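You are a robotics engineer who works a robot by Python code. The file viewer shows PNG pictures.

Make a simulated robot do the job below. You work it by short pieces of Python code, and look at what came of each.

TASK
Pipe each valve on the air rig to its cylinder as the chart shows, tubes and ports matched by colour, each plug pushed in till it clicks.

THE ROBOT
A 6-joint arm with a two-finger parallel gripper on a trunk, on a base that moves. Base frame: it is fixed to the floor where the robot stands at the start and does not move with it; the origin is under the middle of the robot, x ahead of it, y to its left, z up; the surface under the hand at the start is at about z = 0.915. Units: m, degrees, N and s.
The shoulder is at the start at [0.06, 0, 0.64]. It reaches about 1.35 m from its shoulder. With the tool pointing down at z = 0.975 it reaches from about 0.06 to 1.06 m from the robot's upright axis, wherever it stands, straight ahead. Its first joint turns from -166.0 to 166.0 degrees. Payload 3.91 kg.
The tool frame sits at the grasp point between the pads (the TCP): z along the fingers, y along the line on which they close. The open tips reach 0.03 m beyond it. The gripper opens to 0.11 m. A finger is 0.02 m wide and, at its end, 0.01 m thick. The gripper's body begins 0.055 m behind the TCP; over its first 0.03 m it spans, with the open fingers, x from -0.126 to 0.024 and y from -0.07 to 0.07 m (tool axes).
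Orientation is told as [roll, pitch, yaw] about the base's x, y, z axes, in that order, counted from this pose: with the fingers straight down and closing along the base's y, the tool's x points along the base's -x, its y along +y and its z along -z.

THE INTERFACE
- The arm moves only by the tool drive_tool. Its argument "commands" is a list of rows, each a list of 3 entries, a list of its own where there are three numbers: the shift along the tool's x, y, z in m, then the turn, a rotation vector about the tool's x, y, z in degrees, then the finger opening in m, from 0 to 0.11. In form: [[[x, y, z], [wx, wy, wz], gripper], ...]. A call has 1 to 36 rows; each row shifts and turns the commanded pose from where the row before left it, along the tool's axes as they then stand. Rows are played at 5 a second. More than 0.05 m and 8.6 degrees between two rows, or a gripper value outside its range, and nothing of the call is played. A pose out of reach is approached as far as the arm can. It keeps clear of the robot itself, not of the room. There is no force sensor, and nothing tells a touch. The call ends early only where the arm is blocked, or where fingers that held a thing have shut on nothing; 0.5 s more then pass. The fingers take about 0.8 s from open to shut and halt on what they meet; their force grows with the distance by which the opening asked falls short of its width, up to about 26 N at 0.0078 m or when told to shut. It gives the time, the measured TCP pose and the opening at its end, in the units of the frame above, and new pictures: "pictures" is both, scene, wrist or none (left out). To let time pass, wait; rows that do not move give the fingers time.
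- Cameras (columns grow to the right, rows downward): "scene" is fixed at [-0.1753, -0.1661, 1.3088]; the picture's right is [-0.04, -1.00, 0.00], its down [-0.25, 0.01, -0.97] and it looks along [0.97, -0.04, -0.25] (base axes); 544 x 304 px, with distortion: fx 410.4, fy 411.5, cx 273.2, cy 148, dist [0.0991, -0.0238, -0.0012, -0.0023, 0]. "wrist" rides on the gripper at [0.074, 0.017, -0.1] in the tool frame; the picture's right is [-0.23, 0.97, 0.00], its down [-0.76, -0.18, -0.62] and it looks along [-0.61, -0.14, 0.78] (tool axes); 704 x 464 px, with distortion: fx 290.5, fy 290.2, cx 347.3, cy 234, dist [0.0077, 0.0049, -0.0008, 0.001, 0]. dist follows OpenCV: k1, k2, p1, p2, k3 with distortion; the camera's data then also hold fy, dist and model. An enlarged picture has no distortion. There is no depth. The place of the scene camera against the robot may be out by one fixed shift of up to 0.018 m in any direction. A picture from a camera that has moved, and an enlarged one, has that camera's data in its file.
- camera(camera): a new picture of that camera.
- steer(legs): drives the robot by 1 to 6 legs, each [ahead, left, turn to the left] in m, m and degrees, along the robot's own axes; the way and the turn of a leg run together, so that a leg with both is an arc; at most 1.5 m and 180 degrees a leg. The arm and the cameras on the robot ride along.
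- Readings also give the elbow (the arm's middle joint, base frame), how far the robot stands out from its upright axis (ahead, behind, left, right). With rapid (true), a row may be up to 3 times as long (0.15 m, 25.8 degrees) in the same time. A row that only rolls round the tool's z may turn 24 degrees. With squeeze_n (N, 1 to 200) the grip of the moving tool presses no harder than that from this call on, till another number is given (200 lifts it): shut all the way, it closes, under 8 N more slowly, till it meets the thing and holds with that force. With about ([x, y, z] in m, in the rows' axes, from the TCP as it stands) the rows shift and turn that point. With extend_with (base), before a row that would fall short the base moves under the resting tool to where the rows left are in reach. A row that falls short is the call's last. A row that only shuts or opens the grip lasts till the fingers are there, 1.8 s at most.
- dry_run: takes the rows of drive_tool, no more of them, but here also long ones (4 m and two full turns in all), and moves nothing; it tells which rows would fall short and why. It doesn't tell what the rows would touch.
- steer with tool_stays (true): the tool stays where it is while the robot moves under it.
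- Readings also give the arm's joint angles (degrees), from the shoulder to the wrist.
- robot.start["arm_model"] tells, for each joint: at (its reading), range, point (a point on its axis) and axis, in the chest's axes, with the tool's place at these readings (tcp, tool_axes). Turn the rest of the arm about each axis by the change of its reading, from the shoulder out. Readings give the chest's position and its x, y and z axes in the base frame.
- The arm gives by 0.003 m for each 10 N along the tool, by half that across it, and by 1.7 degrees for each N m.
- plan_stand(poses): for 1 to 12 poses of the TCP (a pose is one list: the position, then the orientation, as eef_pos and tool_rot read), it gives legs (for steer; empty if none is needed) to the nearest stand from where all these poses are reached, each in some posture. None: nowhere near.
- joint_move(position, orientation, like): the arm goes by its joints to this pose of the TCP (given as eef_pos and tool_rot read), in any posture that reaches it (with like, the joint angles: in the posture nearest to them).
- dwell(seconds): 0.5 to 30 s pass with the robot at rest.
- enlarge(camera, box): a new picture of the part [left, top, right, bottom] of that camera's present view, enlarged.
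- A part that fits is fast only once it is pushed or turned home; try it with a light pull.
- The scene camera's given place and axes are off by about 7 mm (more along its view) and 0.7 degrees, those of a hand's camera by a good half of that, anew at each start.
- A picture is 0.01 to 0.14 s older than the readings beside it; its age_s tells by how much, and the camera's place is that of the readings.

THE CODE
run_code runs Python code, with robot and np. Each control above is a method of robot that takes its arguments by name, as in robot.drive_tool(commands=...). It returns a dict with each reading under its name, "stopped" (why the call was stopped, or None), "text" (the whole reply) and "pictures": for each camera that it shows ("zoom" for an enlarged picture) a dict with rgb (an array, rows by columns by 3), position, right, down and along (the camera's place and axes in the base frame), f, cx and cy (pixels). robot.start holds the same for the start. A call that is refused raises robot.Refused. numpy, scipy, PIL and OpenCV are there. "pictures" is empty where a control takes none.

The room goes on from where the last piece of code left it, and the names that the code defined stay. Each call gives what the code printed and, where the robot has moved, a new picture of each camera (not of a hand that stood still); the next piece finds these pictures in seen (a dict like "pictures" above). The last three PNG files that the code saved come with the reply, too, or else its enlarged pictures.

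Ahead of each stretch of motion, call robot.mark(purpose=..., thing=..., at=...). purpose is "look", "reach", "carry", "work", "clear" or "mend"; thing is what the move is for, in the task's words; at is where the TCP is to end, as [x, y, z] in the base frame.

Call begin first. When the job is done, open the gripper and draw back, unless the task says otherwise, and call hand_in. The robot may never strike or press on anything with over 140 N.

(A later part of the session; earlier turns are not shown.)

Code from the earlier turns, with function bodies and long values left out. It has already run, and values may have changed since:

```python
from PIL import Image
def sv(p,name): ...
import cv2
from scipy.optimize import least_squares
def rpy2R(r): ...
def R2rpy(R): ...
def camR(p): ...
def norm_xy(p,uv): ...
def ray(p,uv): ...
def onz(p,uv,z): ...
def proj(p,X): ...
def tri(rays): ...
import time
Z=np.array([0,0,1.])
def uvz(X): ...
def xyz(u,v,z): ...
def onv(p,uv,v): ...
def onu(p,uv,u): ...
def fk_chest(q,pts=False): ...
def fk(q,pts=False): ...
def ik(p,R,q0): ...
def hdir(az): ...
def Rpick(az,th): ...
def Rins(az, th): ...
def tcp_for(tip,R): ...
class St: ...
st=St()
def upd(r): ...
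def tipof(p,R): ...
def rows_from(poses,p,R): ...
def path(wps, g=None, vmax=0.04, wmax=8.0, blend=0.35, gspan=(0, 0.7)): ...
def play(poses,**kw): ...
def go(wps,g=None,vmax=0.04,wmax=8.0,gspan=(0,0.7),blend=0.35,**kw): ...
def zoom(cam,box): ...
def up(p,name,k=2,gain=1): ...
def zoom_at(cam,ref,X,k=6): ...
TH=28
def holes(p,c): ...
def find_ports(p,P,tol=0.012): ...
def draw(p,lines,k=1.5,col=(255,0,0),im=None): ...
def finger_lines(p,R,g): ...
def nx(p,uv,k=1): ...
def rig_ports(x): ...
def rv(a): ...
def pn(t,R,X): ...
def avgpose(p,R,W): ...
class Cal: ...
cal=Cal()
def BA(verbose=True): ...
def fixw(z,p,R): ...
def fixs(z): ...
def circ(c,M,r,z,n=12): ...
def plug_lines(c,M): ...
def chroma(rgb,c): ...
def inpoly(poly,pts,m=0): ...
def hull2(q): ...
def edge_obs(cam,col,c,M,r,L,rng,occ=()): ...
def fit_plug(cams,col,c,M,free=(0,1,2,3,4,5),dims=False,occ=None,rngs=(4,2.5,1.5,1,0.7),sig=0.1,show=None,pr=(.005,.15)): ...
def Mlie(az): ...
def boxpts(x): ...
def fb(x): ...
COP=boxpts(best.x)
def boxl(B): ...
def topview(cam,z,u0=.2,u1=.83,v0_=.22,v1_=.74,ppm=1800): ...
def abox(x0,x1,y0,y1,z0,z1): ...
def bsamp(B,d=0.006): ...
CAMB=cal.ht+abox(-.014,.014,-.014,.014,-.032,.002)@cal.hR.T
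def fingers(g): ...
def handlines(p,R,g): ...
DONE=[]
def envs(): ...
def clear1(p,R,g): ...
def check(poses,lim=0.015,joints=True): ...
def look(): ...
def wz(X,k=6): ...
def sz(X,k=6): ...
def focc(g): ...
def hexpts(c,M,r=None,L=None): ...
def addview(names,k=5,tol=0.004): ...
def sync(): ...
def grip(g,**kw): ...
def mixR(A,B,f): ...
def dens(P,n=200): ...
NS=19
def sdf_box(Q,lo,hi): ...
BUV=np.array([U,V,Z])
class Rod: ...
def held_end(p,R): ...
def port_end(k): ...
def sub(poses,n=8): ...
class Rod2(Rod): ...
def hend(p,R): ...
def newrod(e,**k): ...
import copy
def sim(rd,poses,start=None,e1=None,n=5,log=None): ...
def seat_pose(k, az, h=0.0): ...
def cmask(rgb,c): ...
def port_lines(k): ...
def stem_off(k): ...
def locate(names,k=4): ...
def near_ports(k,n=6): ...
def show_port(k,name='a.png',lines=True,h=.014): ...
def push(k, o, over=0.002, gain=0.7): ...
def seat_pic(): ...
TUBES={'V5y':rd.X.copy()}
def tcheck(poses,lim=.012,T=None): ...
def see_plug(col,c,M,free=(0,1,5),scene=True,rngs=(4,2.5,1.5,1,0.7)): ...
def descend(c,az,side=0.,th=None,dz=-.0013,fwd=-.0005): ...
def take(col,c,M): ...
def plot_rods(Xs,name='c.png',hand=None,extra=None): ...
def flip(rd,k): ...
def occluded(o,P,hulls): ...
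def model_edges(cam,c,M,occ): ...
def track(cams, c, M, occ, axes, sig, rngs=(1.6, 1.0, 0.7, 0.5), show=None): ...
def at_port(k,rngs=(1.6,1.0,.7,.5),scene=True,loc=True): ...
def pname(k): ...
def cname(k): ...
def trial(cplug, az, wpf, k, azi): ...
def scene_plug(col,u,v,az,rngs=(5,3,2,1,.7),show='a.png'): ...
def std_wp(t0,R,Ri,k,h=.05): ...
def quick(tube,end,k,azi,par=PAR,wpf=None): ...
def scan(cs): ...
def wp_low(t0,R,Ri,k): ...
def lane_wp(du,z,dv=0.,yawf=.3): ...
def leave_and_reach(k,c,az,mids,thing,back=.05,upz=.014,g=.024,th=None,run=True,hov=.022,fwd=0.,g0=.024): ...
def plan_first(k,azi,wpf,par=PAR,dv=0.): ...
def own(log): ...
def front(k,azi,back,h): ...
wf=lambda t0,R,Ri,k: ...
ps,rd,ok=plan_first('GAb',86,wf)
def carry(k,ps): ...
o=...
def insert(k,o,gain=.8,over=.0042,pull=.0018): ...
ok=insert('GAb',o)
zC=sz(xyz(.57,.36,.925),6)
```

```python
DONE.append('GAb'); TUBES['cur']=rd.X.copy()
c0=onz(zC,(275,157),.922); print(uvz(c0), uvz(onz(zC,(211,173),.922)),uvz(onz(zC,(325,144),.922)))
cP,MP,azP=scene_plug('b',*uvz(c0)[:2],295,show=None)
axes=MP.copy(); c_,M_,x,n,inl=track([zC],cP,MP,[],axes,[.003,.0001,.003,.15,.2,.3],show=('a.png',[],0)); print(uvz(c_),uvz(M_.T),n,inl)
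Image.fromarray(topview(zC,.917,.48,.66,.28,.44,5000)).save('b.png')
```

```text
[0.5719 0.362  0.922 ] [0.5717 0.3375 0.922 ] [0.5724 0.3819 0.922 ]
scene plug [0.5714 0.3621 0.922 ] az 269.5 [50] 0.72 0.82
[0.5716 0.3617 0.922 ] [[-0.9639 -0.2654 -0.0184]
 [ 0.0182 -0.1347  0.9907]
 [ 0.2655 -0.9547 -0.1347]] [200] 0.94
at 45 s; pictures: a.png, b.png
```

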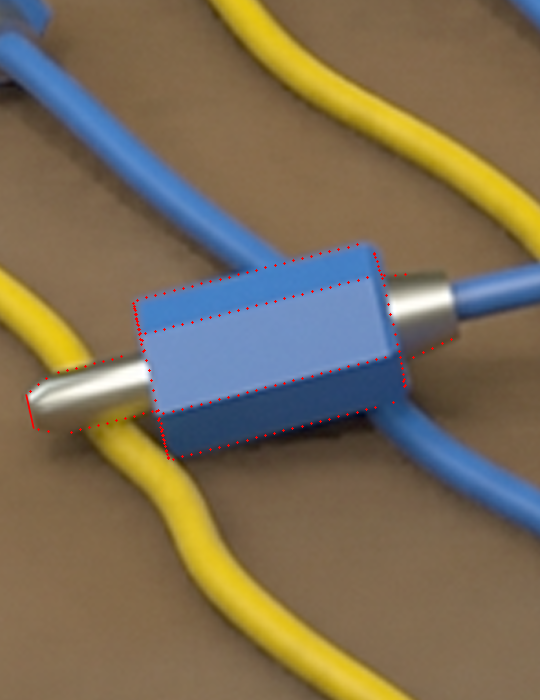

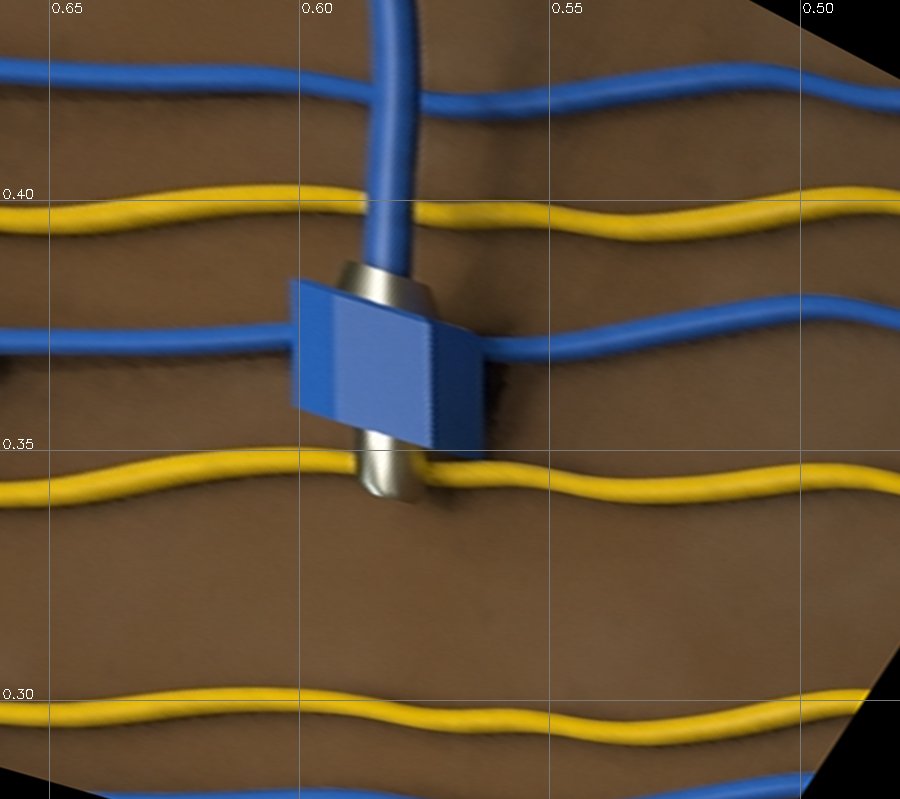

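```python
def azel(M): a=uvz(M[:,2]); return np.degrees(np.arctan2(a[1],a[0]))%360,np.degrees(np.arcsin(-a[2]))
def see3(c,M,scene=True,sig=(.003,.002,.003,.08,.12,.3),rngs=(3,2,1.3,.8,.5),quiet=False):
    look(); cams=[wz(c,4.2)]+([sz(c)] if scene else []); x_=np.cross(Z,M[:,2]); x_/=np.linalg.norm(x_); axes=np.array([x_,np.cross(M[:,2],x_),M[:,2]]).T
    oc=focc(st.last['finger_gap']+.0008)+[st.ap+B@st.aR.T for B in (COP,abox(-.024,.024,-.058,.058,-.10,-.055))]
    c,M,x,n,inl=track(cams,c,M,oc,axes,sig,rngs,show=('a.png',[],0))
    print('plug',uvz(c),'az,tilt',np.round(azel(M),1),'roll',np.degrees(np.arcsin(M[2,0])).round(1),n,inl,'| in tool',(st.aR.T@(c-st.ap)*1000).round(1),(st.aR.T@M[:,2]).round(3))
    return c,M
def descend3(c,M,rel=TH,depth=.0006,side=0.,fwd=-.0006,slide=0.):
    az,tl=azel(M); sync(); R=Rpick(az,rel-tl); dn=np.cross(M[:,2],R[:,1]); tip=c+dn*depth+R[:,1]*side+M[:,2]*fwd; h=tipof(st.cp,st.cR)[2]-tip[2]
    ps=[(tcp_for(tip+Z*h*f+hdir(az)*slide,R),R,st.g) for f in (.62,.2,0)]
    if slide: ps+=[(tcp_for(tip+hdir(az)*slide*f,R),R,st.g) for f in (.4,0)]
    check(ps,.008,False); return play(ps)
def take3(c,M,scene=True):
    c,M=see3(c,M,scene,sig=(.002,.001,.002,.05,.1,.2),rngs=(2,1.3,.8,.5)); hc=st.aR.T@(c-st.ap); ax=st.aR.T@M[:,2]; st.pc,st.pM=c,M
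    if hc[2]>.0318 or abs(hc[1])>.004 or abs(ax[1])>.12 or not -.002<hc[0]<.005: print('NOT gripping'); return False
    r=grip(0.); hc[1]=.0002; st.hc=hc; st.hM=rv(np.cross(ax,ax*[1,0,1]))@st.aR.T@M
    c,M=see3(st.ap+st.aR@st.hc,st.aR@st.hM,scene,sig=(.001,.001,.001,.03,.03,.25),rngs=(1.5,1,.7,.5)); st.hc=st.aR.T@(c-st.ap); st.hM=st.aR.T@M
    return .012<r['finger_gap']<.017
o_,d_=ray(zC,proj(zC,c_)[0]); cP=o_+d_*(.9243-o_[2])/d_[2]; MP=M_; azP,tlP=azel(MP); print(uvz(cP),azP,tlP)
if leave_and_reach('GAb',cP,azP,[(.40,.49,1.04,.12),(.49,.39,1.05,.62)],'other plug of the blue tube',th=TH-tlP,back=.04,run=False): pass
```

```text
[0.5668 0.3599 0.9243] 285.5398103741536 7.73907643202201
rows 15 near: {'fing/GA': (11.9, 0), 'fing/portGAb': (7.0, 0), 'fing/plugGAb': (3.6, 0)}
 q min [  5. -15.  94. -72.  33.  63.] max [ 20.   5. 119.  18.  88.  87.] step [3. 3. 4. 8. 6. 5.]
tubes: {}
at grip {('fing', 'table'): 4.5}
at 45 s; pictures: none, as the robot has not moved
```

```python
if leave_and_reach('GAb',cP,azP,[(.40,.49,1.04,.12),(.49,.39,1.04,.62)],'other plug of the blue tube',th=TH-tlP,back=.04):
    c,M=see3(cP,MP)
```

```text
rows 15 near: {'fing/GA': (11.9, 0), 'fing/portGAb': (7.0, 0), 'fing/plugGAb': (3.6, 0)}
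 q min [  5. -15.  94. -72.  33.  63.] max [ 20.   5. 119.  18.  88.  87.] step [3. 3. 3. 8. 6. 5.]
tubes: {}
at grip {('fing', 'table'): 4.5}
t 45.5 tip [0.3845 0.6224 0.9771] err mm [-1.8 -1.3  0.2] rot err [-0.07  0.11  0.04] gap 0.0234 q [19.9, -7.7, 0.0, 118.1, -71.5, 32.8, 86.9]
t 49.1 tip [0.5656 0.3609 0.9456] err mm [-1.1  1.   0.6] rot err [-0.29  0.04 -0.04] gap 0.0234 q [9.2, 4.2, 0.0, 96.9, 18.6, 87.3, 63.5]
plug [0.5683 0.3608 0.9235] az,tilt [289.1  10.1] roll -1.6 [178, 184] 0.93 | in tool [-6.7  2.  50.7] [0.86  0.059 0.506]
at 49 s; pictures: scene, wrist, a.png
```

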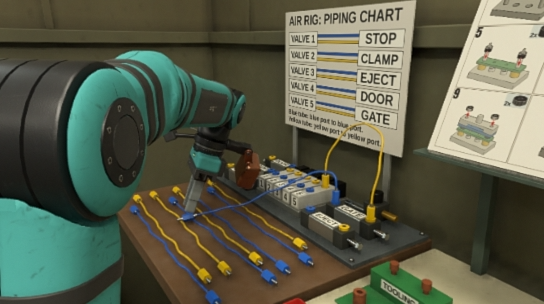

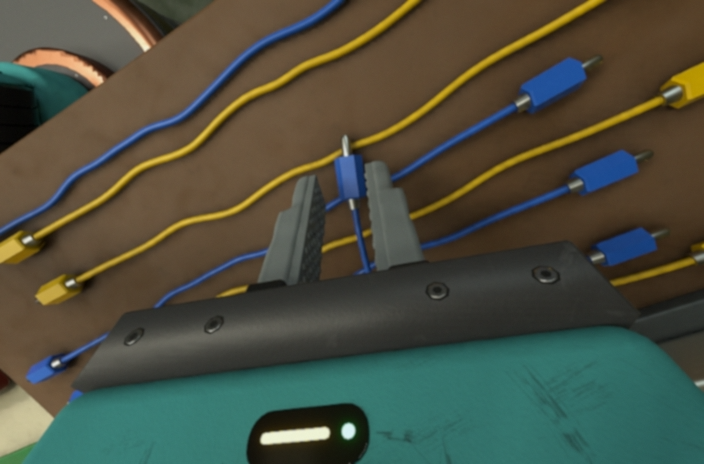

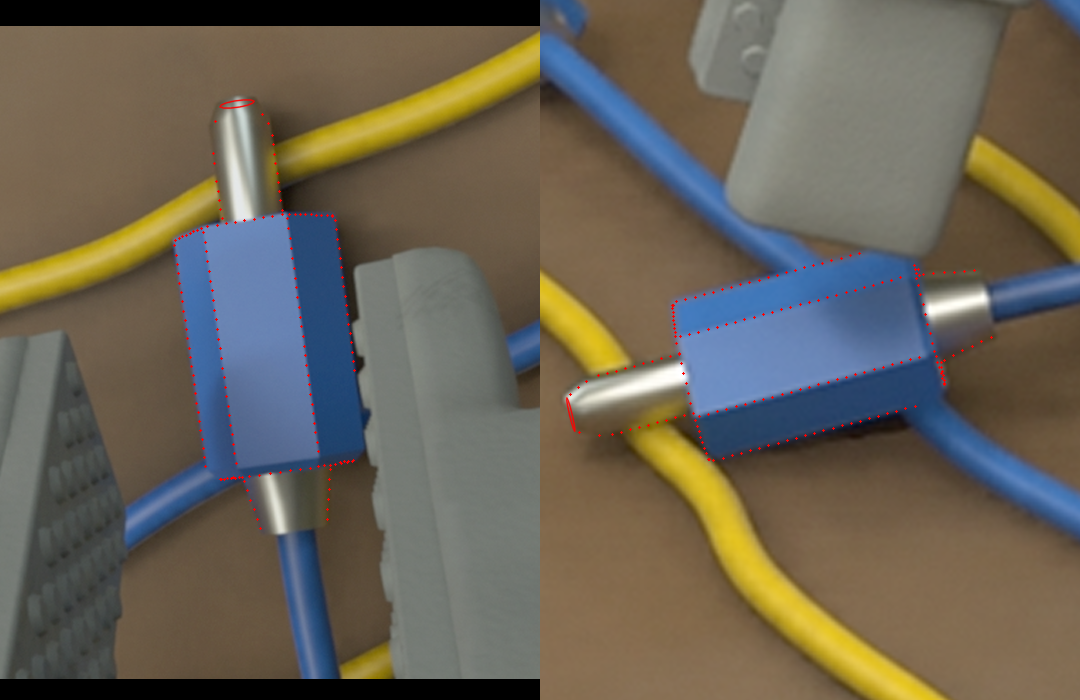

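```python
r=descend3(c,M,depth=.0006); ok=take3(c,M)
def plan_second(k,azi,mids,k1,rd,h=.06,f0=.12):
    sync(); t0=tipof(st.cp,st.cR); Ri=seat_pose(k,azi)[1]; r2,e1=flip(rd,k1)
    ps=path([(t0+Z*h,mixR(st.cR,Ri,f0))]+[(xyz(*m[:3]),mixR(st.cR,Ri,m[3])) for m in mids]+[seat_pose(k,azi,.018)]); ps=[(p,R,0.) for p,R,g in ps]; pg=[(p,R,.0145) for p,R,g in ps]
    fin=[(tcp_for(*seat_pose(k,azi,-.002)),Ri,.0145)]
    ok=check(pg+fin,.01); tcheck(pg+fin); log=[]
    r3=sim(r2,ps+fin*2,e1=e1,log=log,n=4); own(log)
    print('max span',max(np.linalg.norm(l[0][1]-l[0][-2]) for l in log).round(3),'start',np.linalg.norm(r2.X[1]-r2.X[-2]).round(3),'twist',r3.plug()[3])
    plot_rods([l[0] for l in log[len(log)//3::2]]+[r3.X],hand=fin[0])
    return ps,r3,ok
if ok:
    TUBES.pop('cur'); ps,r3,ok=plan_second('V5b',105,[(.49,.50,1.035,.85),(.452,.58,1.035,1)],'GAb',rd,h=.04)
```

```text
rows 3 near: {'fing/table': (4.9, 2)}
t 50.2 tip [0.5681 0.3595 0.9239] err mm [-0.1 -1.9  0.9] rot err [ 0.33 -0.06  0.23] gap 0.0234 q [8.4, 4.0, 0.0, 99.0, 16.7, 83.6, 67.5]
plug [0.5684 0.3605 0.9237] az,tilt [288.9  11.1] roll -1.5 [178, 81] 0.93 | in tool [ 0.1 -0.1 29.7] [ 0.876 -0.003  0.483]
t 50.8 tip [0.5679 0.3598 0.9236] err mm [-0.2 -1.7  0.6] rot err [ 0.33 -0.06  0.23] gap 0.0145 q [8.4, 4.0, 0.0, 99.0, 16.7, 83.6, 67.5]
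plug [0.5685 0.3606 0.9238] az,tilt [288.9  11.9] roll -1.6 [126, 83] 0.9 | in tool [ 0.3  0.1 29.4] [ 0.869 -0.003  0.495]
rows 14 near: {'fing/valves': (6.6, 13), 'fing/vports': (0.6, 13)}
 q min [  1.  -2.  95. -66.  60.  68.] max [  9.   4. 108.  17.  84.  95.] step [3. 1. 2. 8. 3. 3.]
tubes: {}
own tube near {'copper': [12, 13, 14, 15]}
max span 0.307 start 0.31 twist -57
at 51 s; pictures: scene, wrist, a.png, c.png
```

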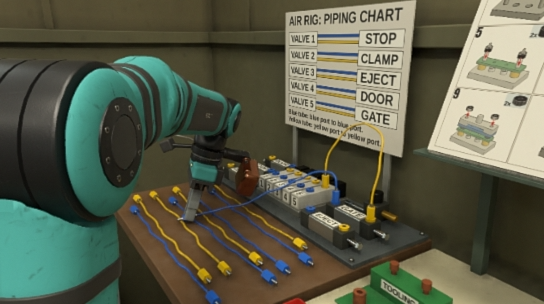

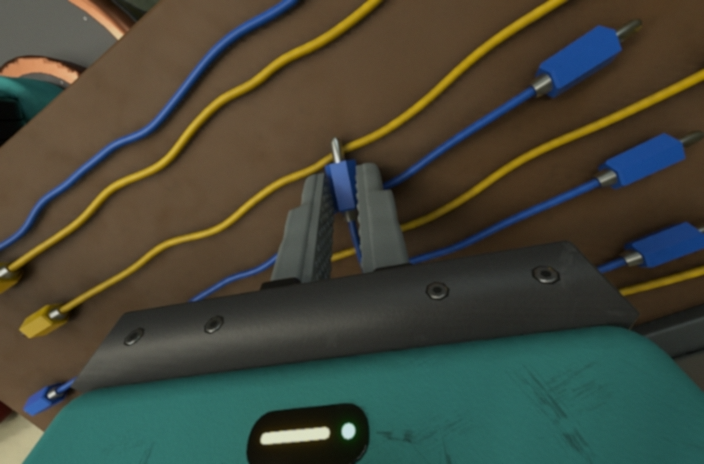

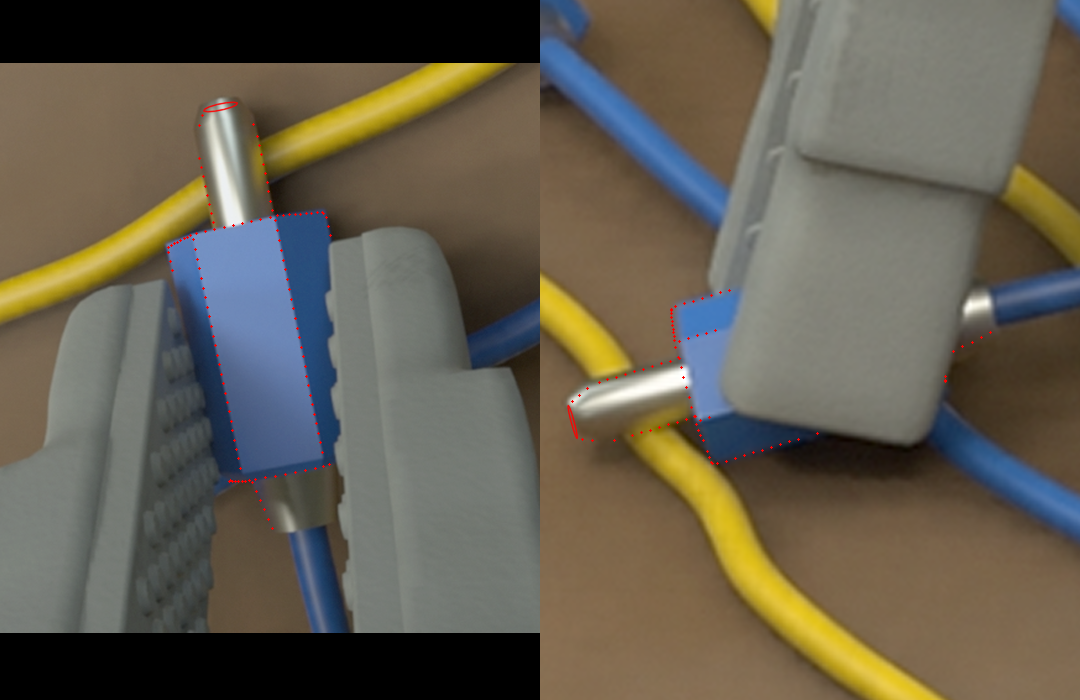

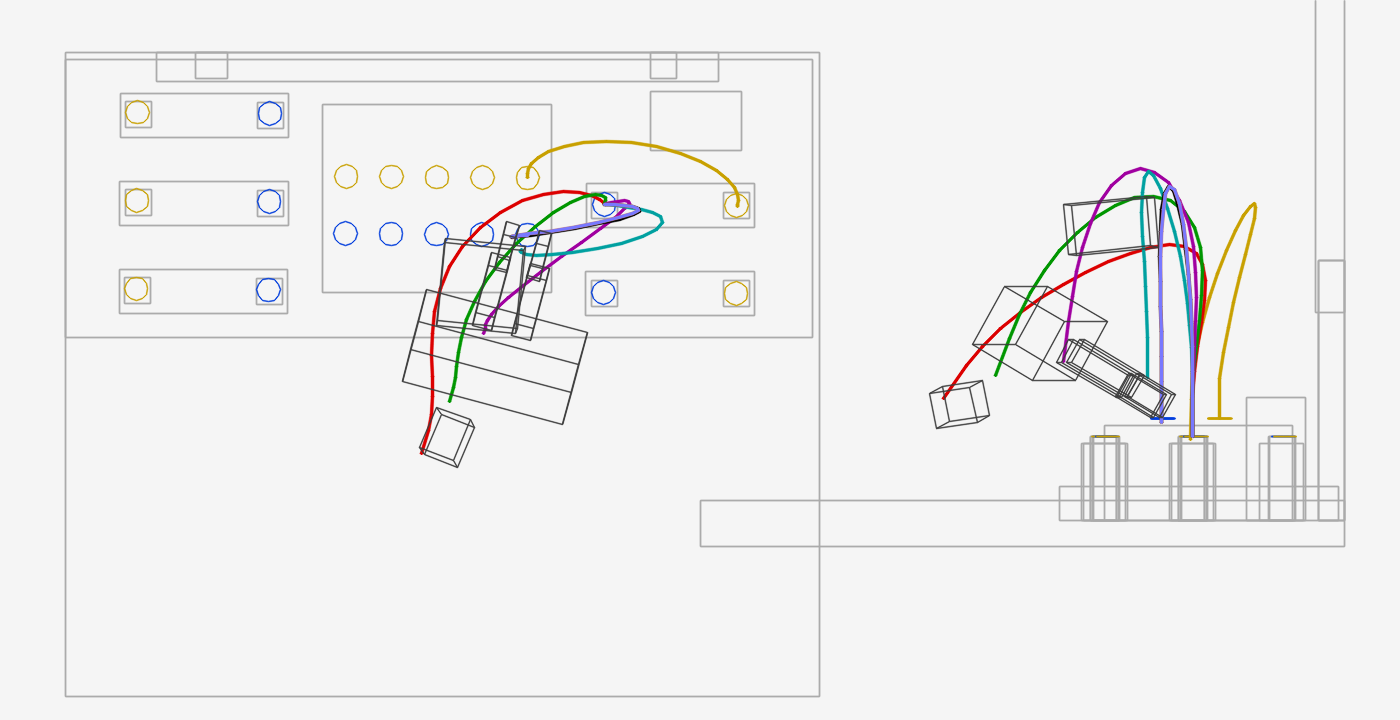

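```python
o=carry('V5b',ps)
```

```text
t 53.9 tip [0.4439 0.6014 1.0094] err mm [-0.5  1.1  1.1] rot err [0.07 0.02 0.1 ] gap 0.0145 q [9.4, -0.7, 0.0, 106.5, -64.4, 60.9, 92.6]
located by ['V4b', 'V5b', 'V3y', 'V4y', 'V3b', 'EJb'] shift [ 0.3  -1.05 -0.29] [ 0.03 -0.01  0.03] max res 0.8
in-hand change mm [ 0.14 -0.53  0.03] deg [ 2.1 -0.4 -0.9] [127, 54] 0.94
stem tip off [ 0.12 -1.22  7.04] axis [ 0.001 -0.039 -0.999]
at 54 s; pictures: scene, wrist, b.png, a.png
```

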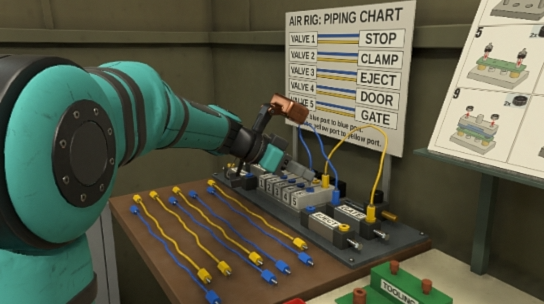

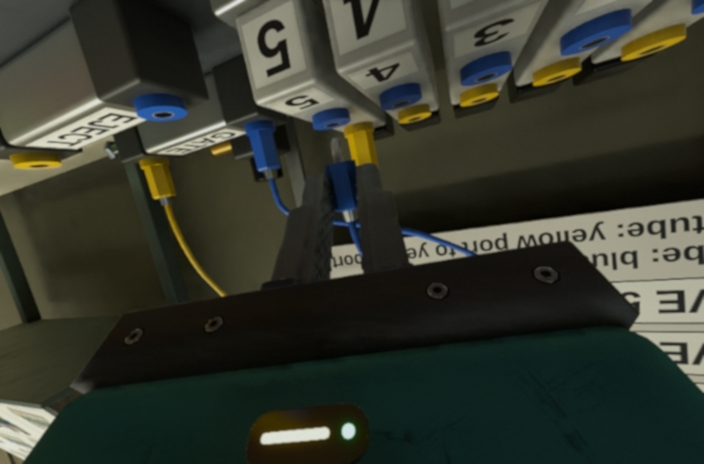

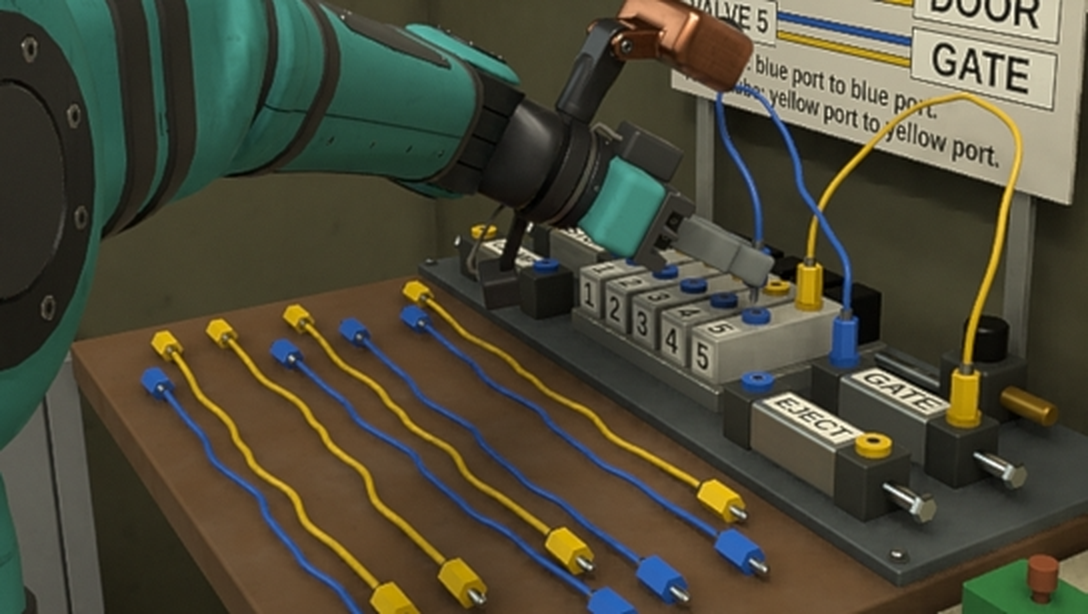

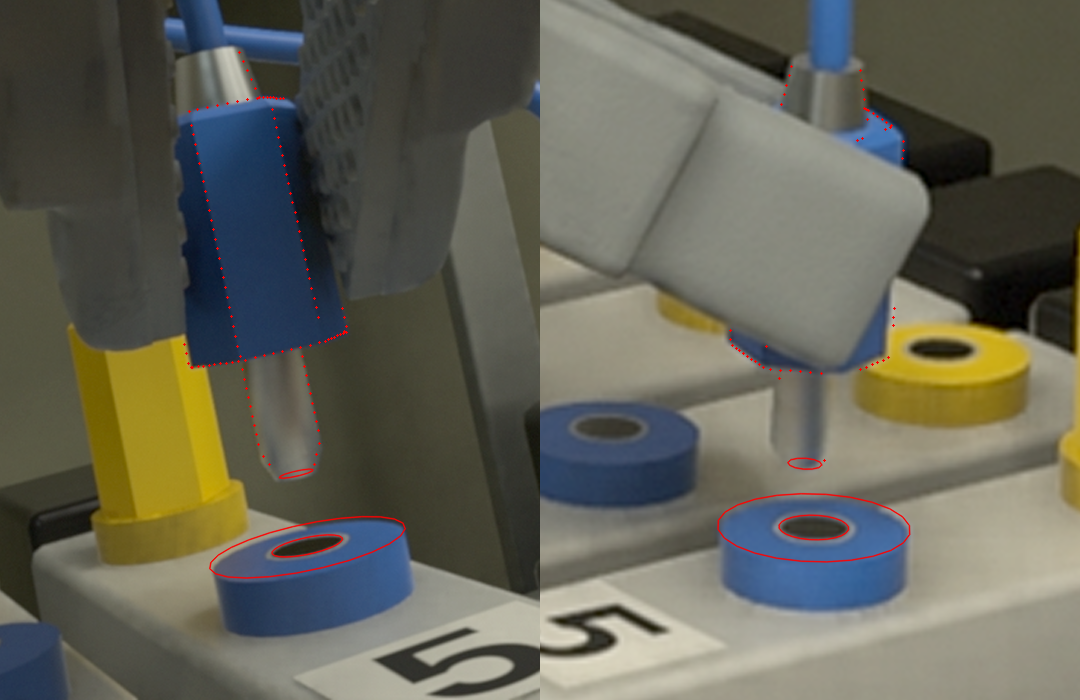

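```python
import inspect,types
cst=list(track.__code__.co_consts); print([x for x in cst if isinstance(x,float)])
def track(cams,c,M,occ,axes,sig,rngs=(1.6,1.0,.7,.5),show=None,thr=.16):
    x=np.zeros(6); c0,M0=np.array(c),M.copy(); sig=np.array(sig)
    G=[cv2.GaussianBlur(np.sqrt(cm['rgb'].astype(np.float32)+3),(0,0),.9) for cm in cams]
    ap=lambda x:(c0+axes@x[:3],rv(axes@x[3:])@M0)
    for rng in rngs:
        c,M=ap(x); OB=[]
        for cm,g in zip(cams,G):
            P,T=model_edges(cm,c,M,occ); ppm=cm['f']/((c-cm['position'])@cm['along'])/1000
            if not len(P): OB.append(None); continue
            q=proj(cm,c+P@M.T); t=proj(cm,c+(P+T*.001)@M.T)-q; tl=np.linalg.norm(t,axis=1); t/=tl[:,None]; n=np.c_[t[:,1],-t[:,0]]
            R_=max(rng*ppm,2); ts=np.arange(-R_-1,R_+1.01,.25); S=0
            for w in (-2,-1,0,1,2):
                pts=(q+t*w)[:,None,:]+ts[None,:,None]*n[:,None,:]; S=S+cv2.remap(g,pts[...,0].astype(np.float32),pts[...,1].astype(np.float32),cv2.INTER_CUBIC,borderMode=cv2.BORDER_REPLICATE)/5
            d=np.linalg.norm(S[:,8:]-S[:,:-8],axis=2); tm=ts[4:-4]; k=(d*np.exp(-.3*(tm/R_)**2)).argmax(1); dm=d[np.arange(len(k)),k]
            ok=(dm>thr)&(k>0)&(k<len(tm)-1)&(tl>.3*ppm)&(q>3).all(1)&(q[:,0]<g.shape[1]-4)&(q[:,1]<g.shape[0]-4)
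            OB.append((P[ok],(q+n*tm[k][:,None])[ok],n[ok],max(.18*ppm,.45)) if ok.any() else None)
        def f(x):
            c,M=ap(x); r_=[((proj(cm,c+o[0]@M.T)-o[1])*o[2]).sum(1)/o[3] for cm,o in zip(cams,OB) if o is not None]
            r_=np.concatenate(r_); k=max(1.5,rng*3); return np.r_[x/sig,np.sign(r_)*k*np.sqrt(np.log1p((r_/k)**2))*.6]
        s_=least_squares(f,x,x_scale=sig); x=s_.x
    c,M=ap(x)
    if show:
        ims=[]
        for cm,o in zip(cams,OB):
            ppm=cm['f']/((c-cm['position'])@cm['along'])/1000; k=10/ppm; c2=dict(cm); c2['rgb']=(255*(cm['rgb']/255.)**.7).astype(np.uint8)
            im=draw(c2,[circ(c,M,.0017,.024)]+show[1],k)
            if o is not None:
                for q in proj(cm,c+o[0]@M.T): cv2.circle(im,tuple(int(round(a)) for a in (q+.5)*k-.5),1,(255,0,0),-1)
            x_,y_=((proj(cm,c+M[:,2]*show[2])[0]+.5)*k).astype(int); im=np.array(Image.fromarray(im).crop((x_-270,y_-350,x_+270,y_+350)))
            ims.append(im[::-1,::-1] if cm['down'][2]>.8 else im)
        im=np.hstack(ims)[30:-60]; Image.fromarray(im).resize((int(im.shape[1]*.8),int(im.shape[0]*.8)),Image.LANCZOS).save(show[0])
    return c,M,x,[0 if o is None else len(o[0]) for o in OB],round(float(np.mean(np.abs(s_.fun[6:])<1)),2)
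o=at_port('V5b',loc=False)
```

```text
[0.9, 0.001, 1.01, 0.25, -0.3, 0.3, 0.15, 0.55, 255.0, 0.7, 0.0017, 0.024, 0.5]
in-hand change mm [ 0.08 -0.21  0.07] deg [ 1.5  0.1 -0.3] [130, 72] 0.96
stem tip off [ 0.46 -2.02  7.01] axis [ 0.01  -0.064 -0.998]
at 54 s; pictures: a.png
```

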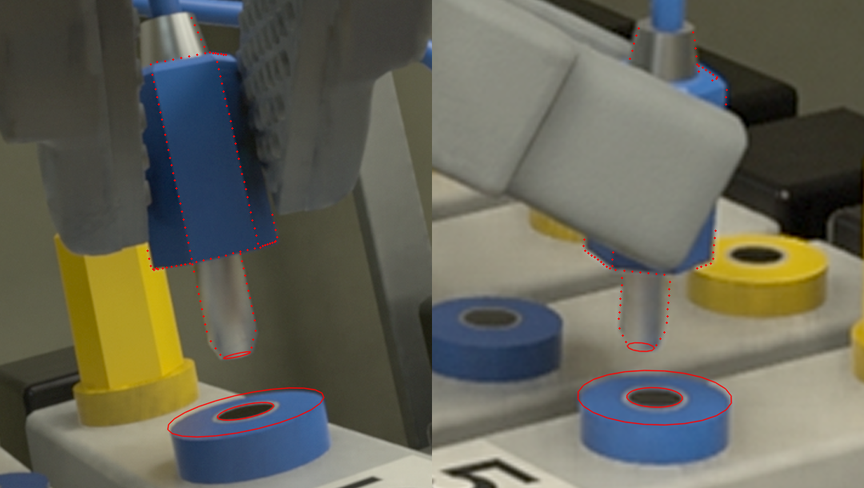

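```python
ok=insert('V5b',o,gain=.9); up(sz(xyz(.45,.6,1.05),2.4),'b.png')
```

```text
t 54.8 tip [0.4447 0.6018 0.9995] err mm [0.7 0.6 1.1] rot err [-0.27 -0.04  0.08] gap 0.0145 q [9.0, -0.6, 0.0, 108.6, -68.8, 60.2, 97.0]
stem tip off [ 0.51  0.08 -2.3 ] axis [ 0.006 -0.016 -1.   ]
t 55.7 tip [0.4446 0.6005 0.9899] err mm [ 0.6 -0.7  3.6] rot err [-0.06 -0.54  0.03] gap 0.0145 q [9.0, -0.3, 0.0, 109.4, -69.8, 60.1, 98.4]
stem tip off [ -0.02   0.08 -12.41] axis [ 0.001 -0.01  -1.   ]
t 56.1 tip [0.4444 0.6006 0.9899] err mm [ 0.4 -0.6 -2.4] rot err [-0.04 -0.14 -0.06] gap 0.0145 q [9.0, -0.3, 0.0, 109.3, -69.2, 60.0, 97.9]
stem tip off [  0.64  -0.97 -12.35] axis [ 0.001 -0.017 -1.   ]
at 56 s; pictures: scene, wrist, a.png, b.png
```

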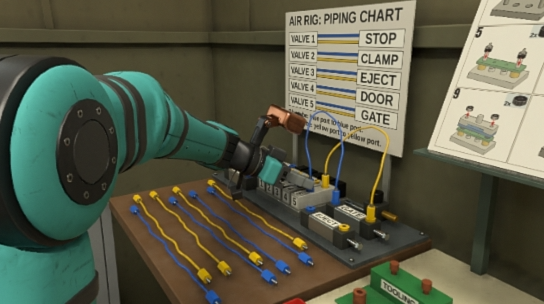

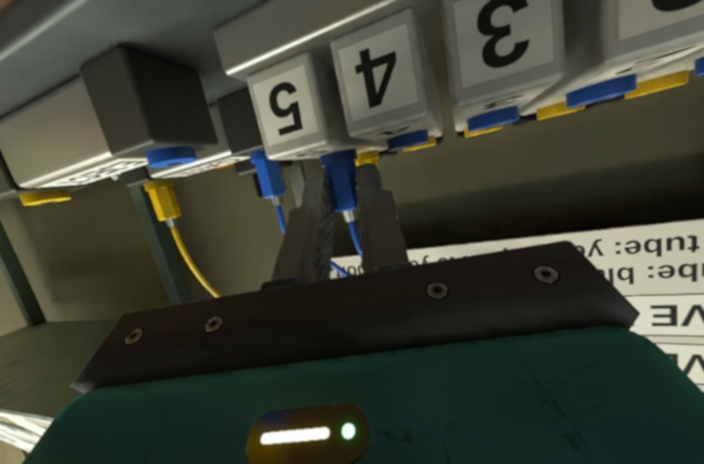

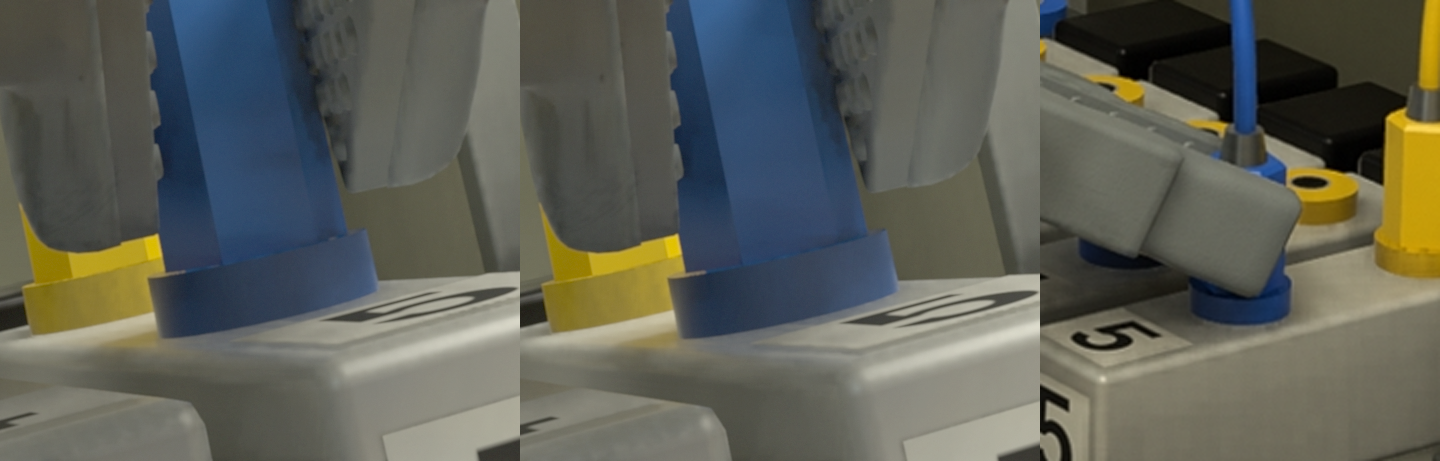

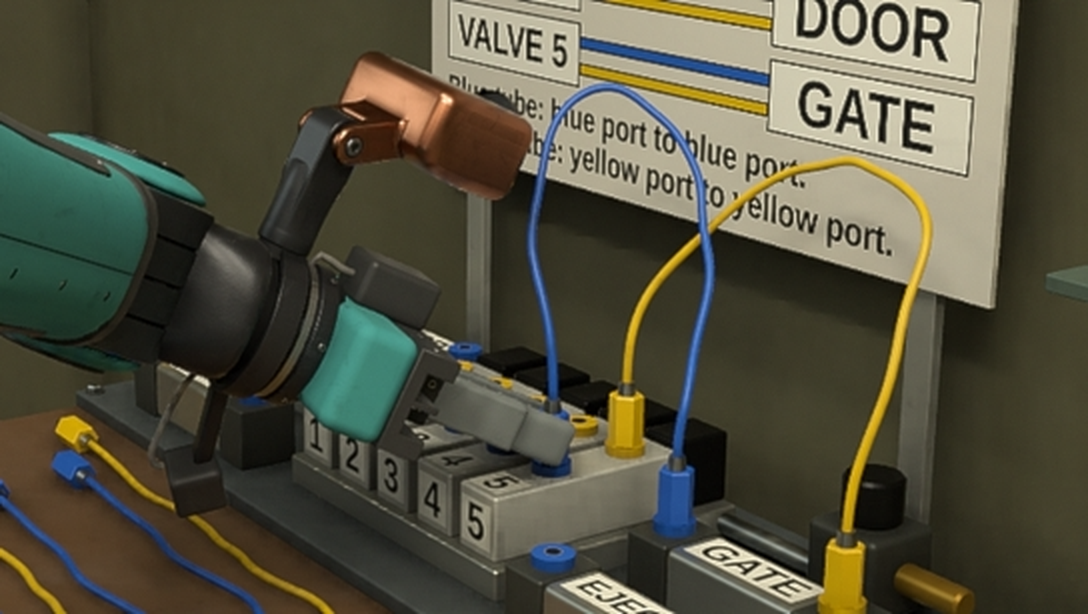

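```python
DONE.append('V5b'); TUBES['V5b']=r3.X.copy()
LT=.364; ls=LT/NS
def obox(B):
    e=np.array([B[4]-B[0],B[2]-B[0],B[1]-B[0]]); n=np.linalg.norm(e,axis=1); return B[0],(e/n[:,None]).T,n
HB=[obox(B) for B in (COP,abox(-.024,.024,-.06,.06,-.11,-.055),abox(-.01,.01,-.022,.022,-.06,.005),abox(-.05,0,-.003,.033,-.09,-.053),abox(-.04,.04,-.04,.04,-.26,-.10),CAMB)]
_eg2=Rod2.eg
def eg3(s,X,X0,H=False):
    out=_eg2(s,X,X0,H); hp=getattr(s,'hand',None)
    if hp is None: return out
    E,g,A=out if H else (out,None,None); Rm=BUV@hp[1]; Q=(X-uvz(hp[0]))@Rm; kc=600.
    for o,Ax,n in HB:
        d,nr=sdf_box((Q-o)@Ax,np.zeros(3),n); p=np.clip(.005-d,0,None); p[:3]=0
        if not p.any(): continue
        E+=.5*kc*p@p
        if H:
            nr=nr@Ax.T@Rm.T; g-=kc*p[:,None]*nr
            for i in np.nonzero(p)[0]: A[3*i:3*i+3,3*i:3*i+3]+=kc*np.outer(nr[i],nr[i])
    return (E,g,A) if H else E
Rod2.eg=eg3
def sim(rd,poses,start=None,e1=None,n=5,log=None):
    rd=copy.deepcopy(rd); P=sub([start or (st.cp,st.cR,0)]+list(poses),n)
    for i,a in enumerate(P+[P[-1]]*5):
        rd.hand=a; rd.step2(hend(*a),e1)
        if log is not None and i%n==n-1: log.append((rd.X.copy(),a,rd.plug()))
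    return rd
tt=time.time()
for par in (dict(lam=.1,mp=1.,mu=.25),dict(lam=.1,mp=.5,mu=.25),dict(lam=.1,mp=.3,mu=.4),dict(lam=.1,mp=.25,mu=.2)):
    rd,s_=quick('B4',0,'GAb',86,par,lambda t0,R,Ri,k: lane_wp(.025,1.185,-.005,.45)(t0,R,Ri,k)+[(xyz(.365,.52,1.06),Ri)]); print(par,s_,time.time()-tt)
PAR=dict(lam=.1,mp=.35,mu=.3)
res=[]
for z in (1.13,1.17,1.21):
    rd,s_=quick('Y4',0,'V4y',90,PAR,lambda t0,R,Ri,k: lane_wp(.03,z,-.005,.45)(t0,R,Ri,k)+[(xyz(.47,.53,1.06),Ri)]); print(z,s_); res.append(rd.X)
Rt=Rins(90,28); plot_rods(res,hand=(tcp_for(xyz(*cal.P['V4y'])+Z*.013,Rt),Rt))
cP,MP,azP=scene_plug('y',.341,.335,180)
```

```text
{'lam': 0.1, 'mp': 1.0, 'mu': 0.25} B4 N->GAb: (0.549,0.339) az 290 moved 145 clr 45 2.7182464599609375
{'lam': 0.1, 'mp': 0.5, 'mu': 0.25} B4 N->GAb: (0.541,0.341) az 287 moved 153 clr 43 5.297820091247559
{'lam': 0.1, 'mp': 0.3, 'mu': 0.4} B4 N->GAb: (0.539,0.341) az 287 moved 155 clr 43 7.701874732971191
{'lam': 0.1, 'mp': 0.25, 'mu': 0.2} B4 N->GAb: (0.533,0.346) az 280 moved 162 clr 41 9.835553407669067
1.13 Y4 N->V4y: (0.649,0.368) az 295 moved 102 clr 1
1.17 Y4 N->V4y: (0.620,0.360) az 285 moved 129 clr 9
1.21 Y4 N->V4y: (0.571,0.363) az 263 moved 178 clr 22
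scene plug [0.3426 0.335  0.922 ] az 181.1 [52] 0.3 1.0
at 56 s; pictures: c.png, a.png
```

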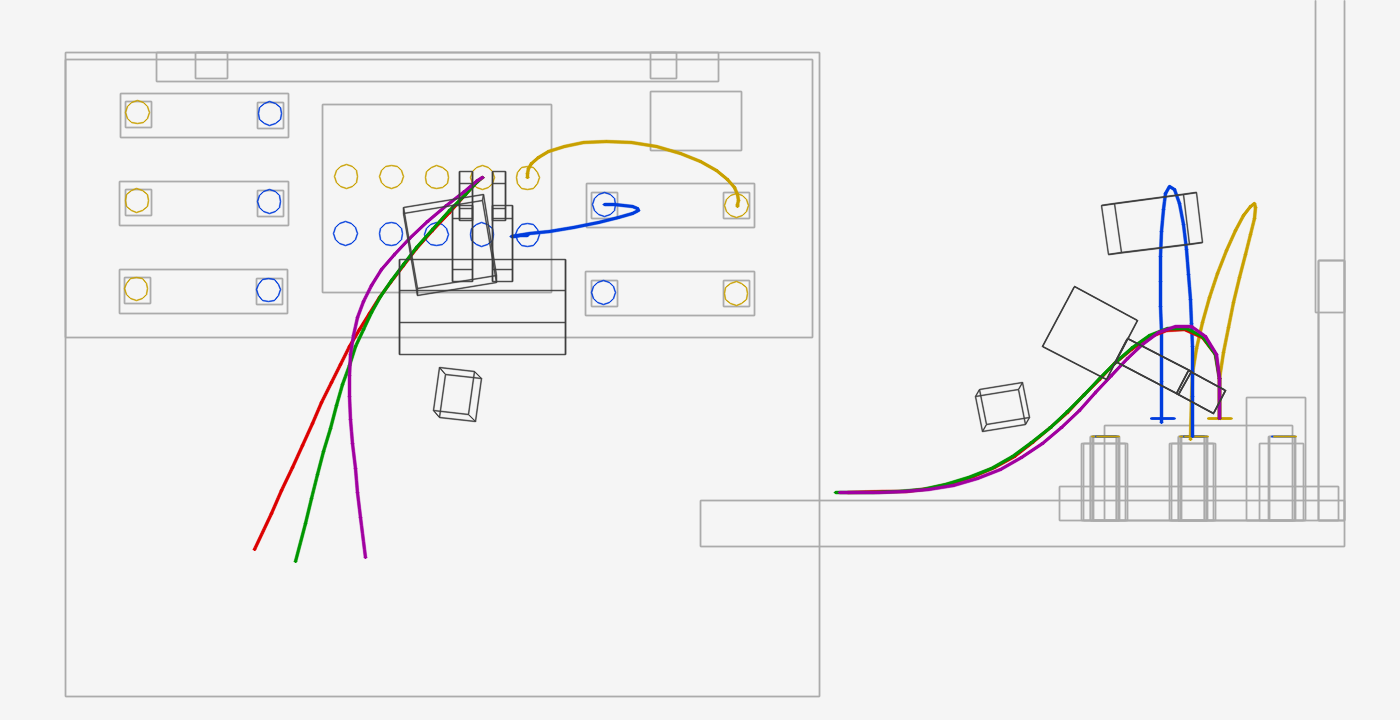

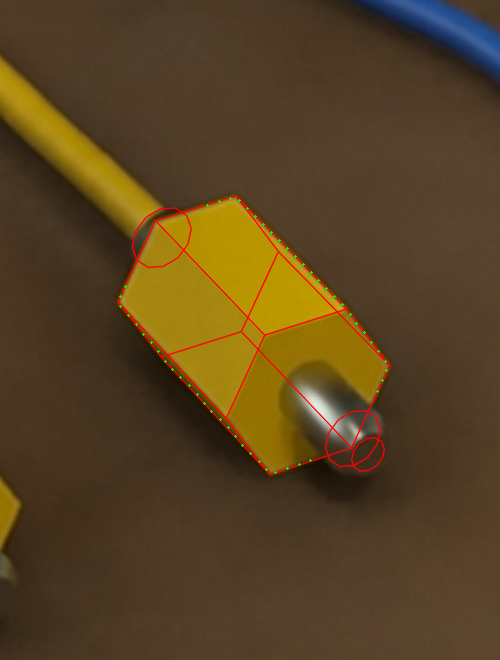

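```python
if leave_and_reach('V5b',cP,azP,[(.41,.47,1.015,.3)],'plug of a yellow tube',back=.035):
    c,M,az=see_plug('y',cP,MP,scene=False)
    up(sz(xyz(.45,.6,1.05),2.4),'b.png',1.5)
```

```text
rows 19 near: {'fing/valves': (11.6, 0), 'fing/vports': (5.8, 0), 'fing/plugV5b': (2.1, 0)}
 q min [  6. -12. 108. -69.  60. -36.] max [  9.  -0. 112. -16.  99.  98.] step [ 2.  2.  1.  6.  4. 10.]
tubes: {}
at grip {('copper', 'table'): 18.6, ('fing', 'table'): 1.0}
t 56.6 tip [0.4429 0.6009 0.9912] err mm [-1.7  0.6  1.1] rot err [-0.13  0.22  0.01] gap 0.0237 q [9.1, -0.5, 0.0, 109.2, -68.9, 60.0, 97.5]
t 60.8 tip [0.3402 0.3346 0.9465] err mm [-2.4 -0.4  3.8] rot err [-0.19  0.   -0.2 ] gap 0.0237 q [7.2, -8.6, 0.0, 111.6, -16.4, 99.7, -36.1]
wrist [0.3427 0.3337 0.922 ] az 180.6 [46] 0.24 1.0
tip now [0.3398 0.3349 0.9459]
at 61 s; pictures: scene, wrist, a.png, b.png
```

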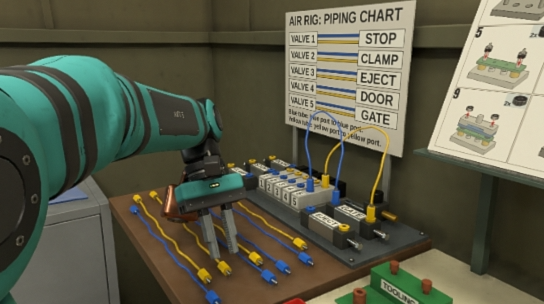

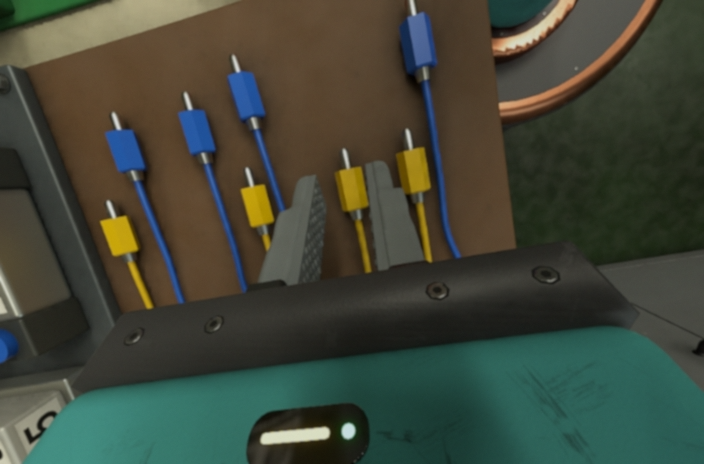

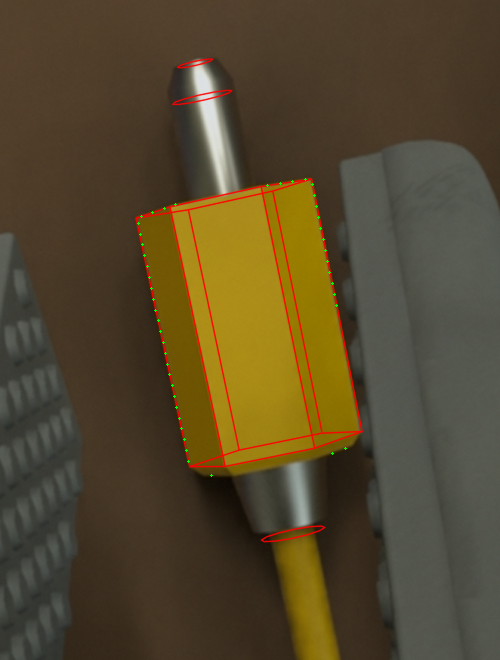

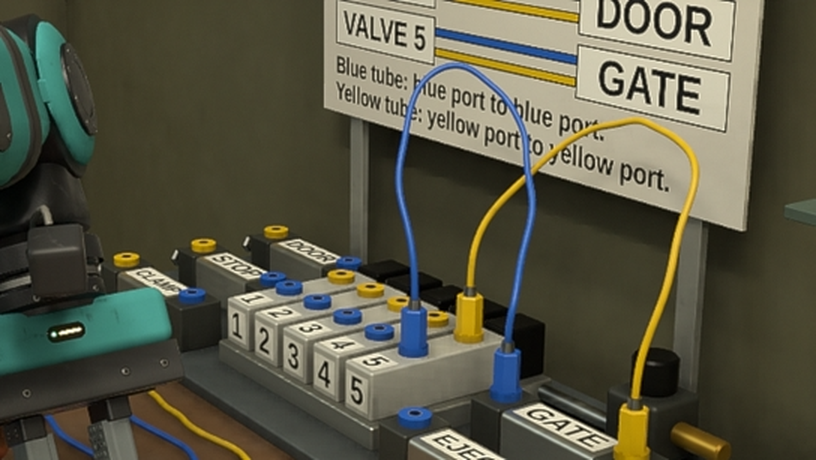

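```python
r=descend(c,az,dz=-.0007,fwd=-.0012); ok=take('y',c,M)
if ok:
  for z,dv in ((1.20,-.03),(1.22,-.03),(1.24,-.02)):
    wf=lambda t0,R,Ri,k: lane_wp(.04,z,dv,.45)(t0,R,Ri,k)+[(xyz(.43,.40,1.10),mixR(R,Ri,.95)),(xyz(.49,.54,1.04),Ri)]
    ps,rd,ok=plan_first('V4y',92,wf,PAR,dv=.008)
```

```text
rows 3 near: {'fing/table': (1.6, 2)}
t 62.0 tip [0.3454 0.3334 0.9211] err mm [ 1.6 -0.3 -0.2] rot err [-0.03 -0.5   0.06] gap 0.0237 q [6.7, -8.0, 0.0, 113.6, -16.1, 96.8, -35.2]
plug in tool [ 2.6855 -0.4966 30.2694] axis [0.8865 0.0034 0.4626] [59] 1.0 tip [0.3456 0.3341 0.921 ]
t 62.5 tip [0.3453 0.3335 0.9211] err mm [ 1.5 -0.2 -0.2] rot err [-0.03 -0.4   0.06] gap 0.0146 q [6.7, -8.0, 0.0, 113.6, -16.1, 96.8, -35.2]
rows 25 near: {'fing/table': (9.2, 0), 'fing/plugV5y': (9.7, 24), 'fing/plugV5b': (9.9, 24)}
 q min [ -6. -29. 105. -68.  46. -35.] max [ 13.   1. 114.  -5.  97.  88.] step [ 3.  3.  2. 10.  5. 13.]
tubes: {'fing/V5b': [(23, 8), (24, 6)]}
[(0.739, 0.342, 0.922, 0, 0), (0.706, 0.342, 0.922, 360, -2), (0.65, 0.341, 0.928, 1, -32), (0.59, 0.341, 0.932, 356, -57), (0.591, 0.348, 0.929, 305, -36), (0.594, 0.352, 0.924, 284, -11), (0.598, 0.352, 0.922, 263, 0), (0.596, 0.352, 0.922, 272, 0), (0.595, 0.353, 0.922, 277, 0)]
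END (array([0.595, 0.353, 0.922]), 276, 0, -41)
{('copper', 'plate'): 15.1, ('copper', 'CL'): 21.4, ('copper', 'portCLb'): 28.4}
own tube near {'body': [24, 25, 26, 27]}
rows 25 near: {'fing/table': (9.2, 0), 'fing/plugV5y': (9.7, 24), 'fing/plugV5b': (9.9, 24)}
 q min [ -6. -29. 103. -68.  46. -35.] max [ 13.   1. 114.  -5.  97.  88.] step [ 3.  3.  2. 10.  4. 13.]
tubes: {'fing/V5b': [(23, 8), (24, 6)]}
[(0.739, 0.342, 0.922, 0, 0), (0.702, 0.342, 0.923, 360, -4), (0.635, 0.341, 0.929, 1, -38), (0.559, 0.34, 0.933, 354, -67), (0.56, 0.349, 0.929, 289, -40), (0.563, 0.352, 0.924, 273, -10), (0.567, 0.351, 0.922, 253, 0), (0.566, 0.352, 0.922, 261, 0), (0.565, 0.352, 0.922, 266, 0)]
END (array([0.565, 0.352, 0.922]), 266, 0, -43)
{('copper', 'plate'): 15.3}
own tube near {'body': [24, 25, 26, 27]}
rows 25 near: {'fing/table': (9.2, 0), 'fing/plugV5y': (9.7, 24), 'fing/plugV5b': (9.9, 24)}
 q min [ -6. -28. 101. -68.  46. -35.] max [ 13.   1. 114.  -5.  97.  88.] step [ 3.  3.  3. 10.  4. 13.]
tubes: {'fing/V5b': [(23, 8), (24, 6)]}
[(0.738, 0.342, 0.922, 360, 0), (0.698, 0.342, 0.923, 359, -6), (0.618, 0.344, 0.93, 359, -44), (0.517, 0.346, 0.934, 346, -79), (0.52, 0.354, 0.93, 266, -43), (0.522, 0.357, 0.923, 260, -8), (0.526, 0.356, 0.922, 240, 0), (0.525, 0.357, 0.922, 246, 0), (0.524, 0.357, 0.922, 252, 0)]
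END (array([0.524, 0.357, 0.922]), 252, 0, -46)
{('copper', 'plate'): 16.8}
own tube near {'body': [23, 24, 25, 26, 27]}
at 63 s; pictures: scene, wrist, a.png
```

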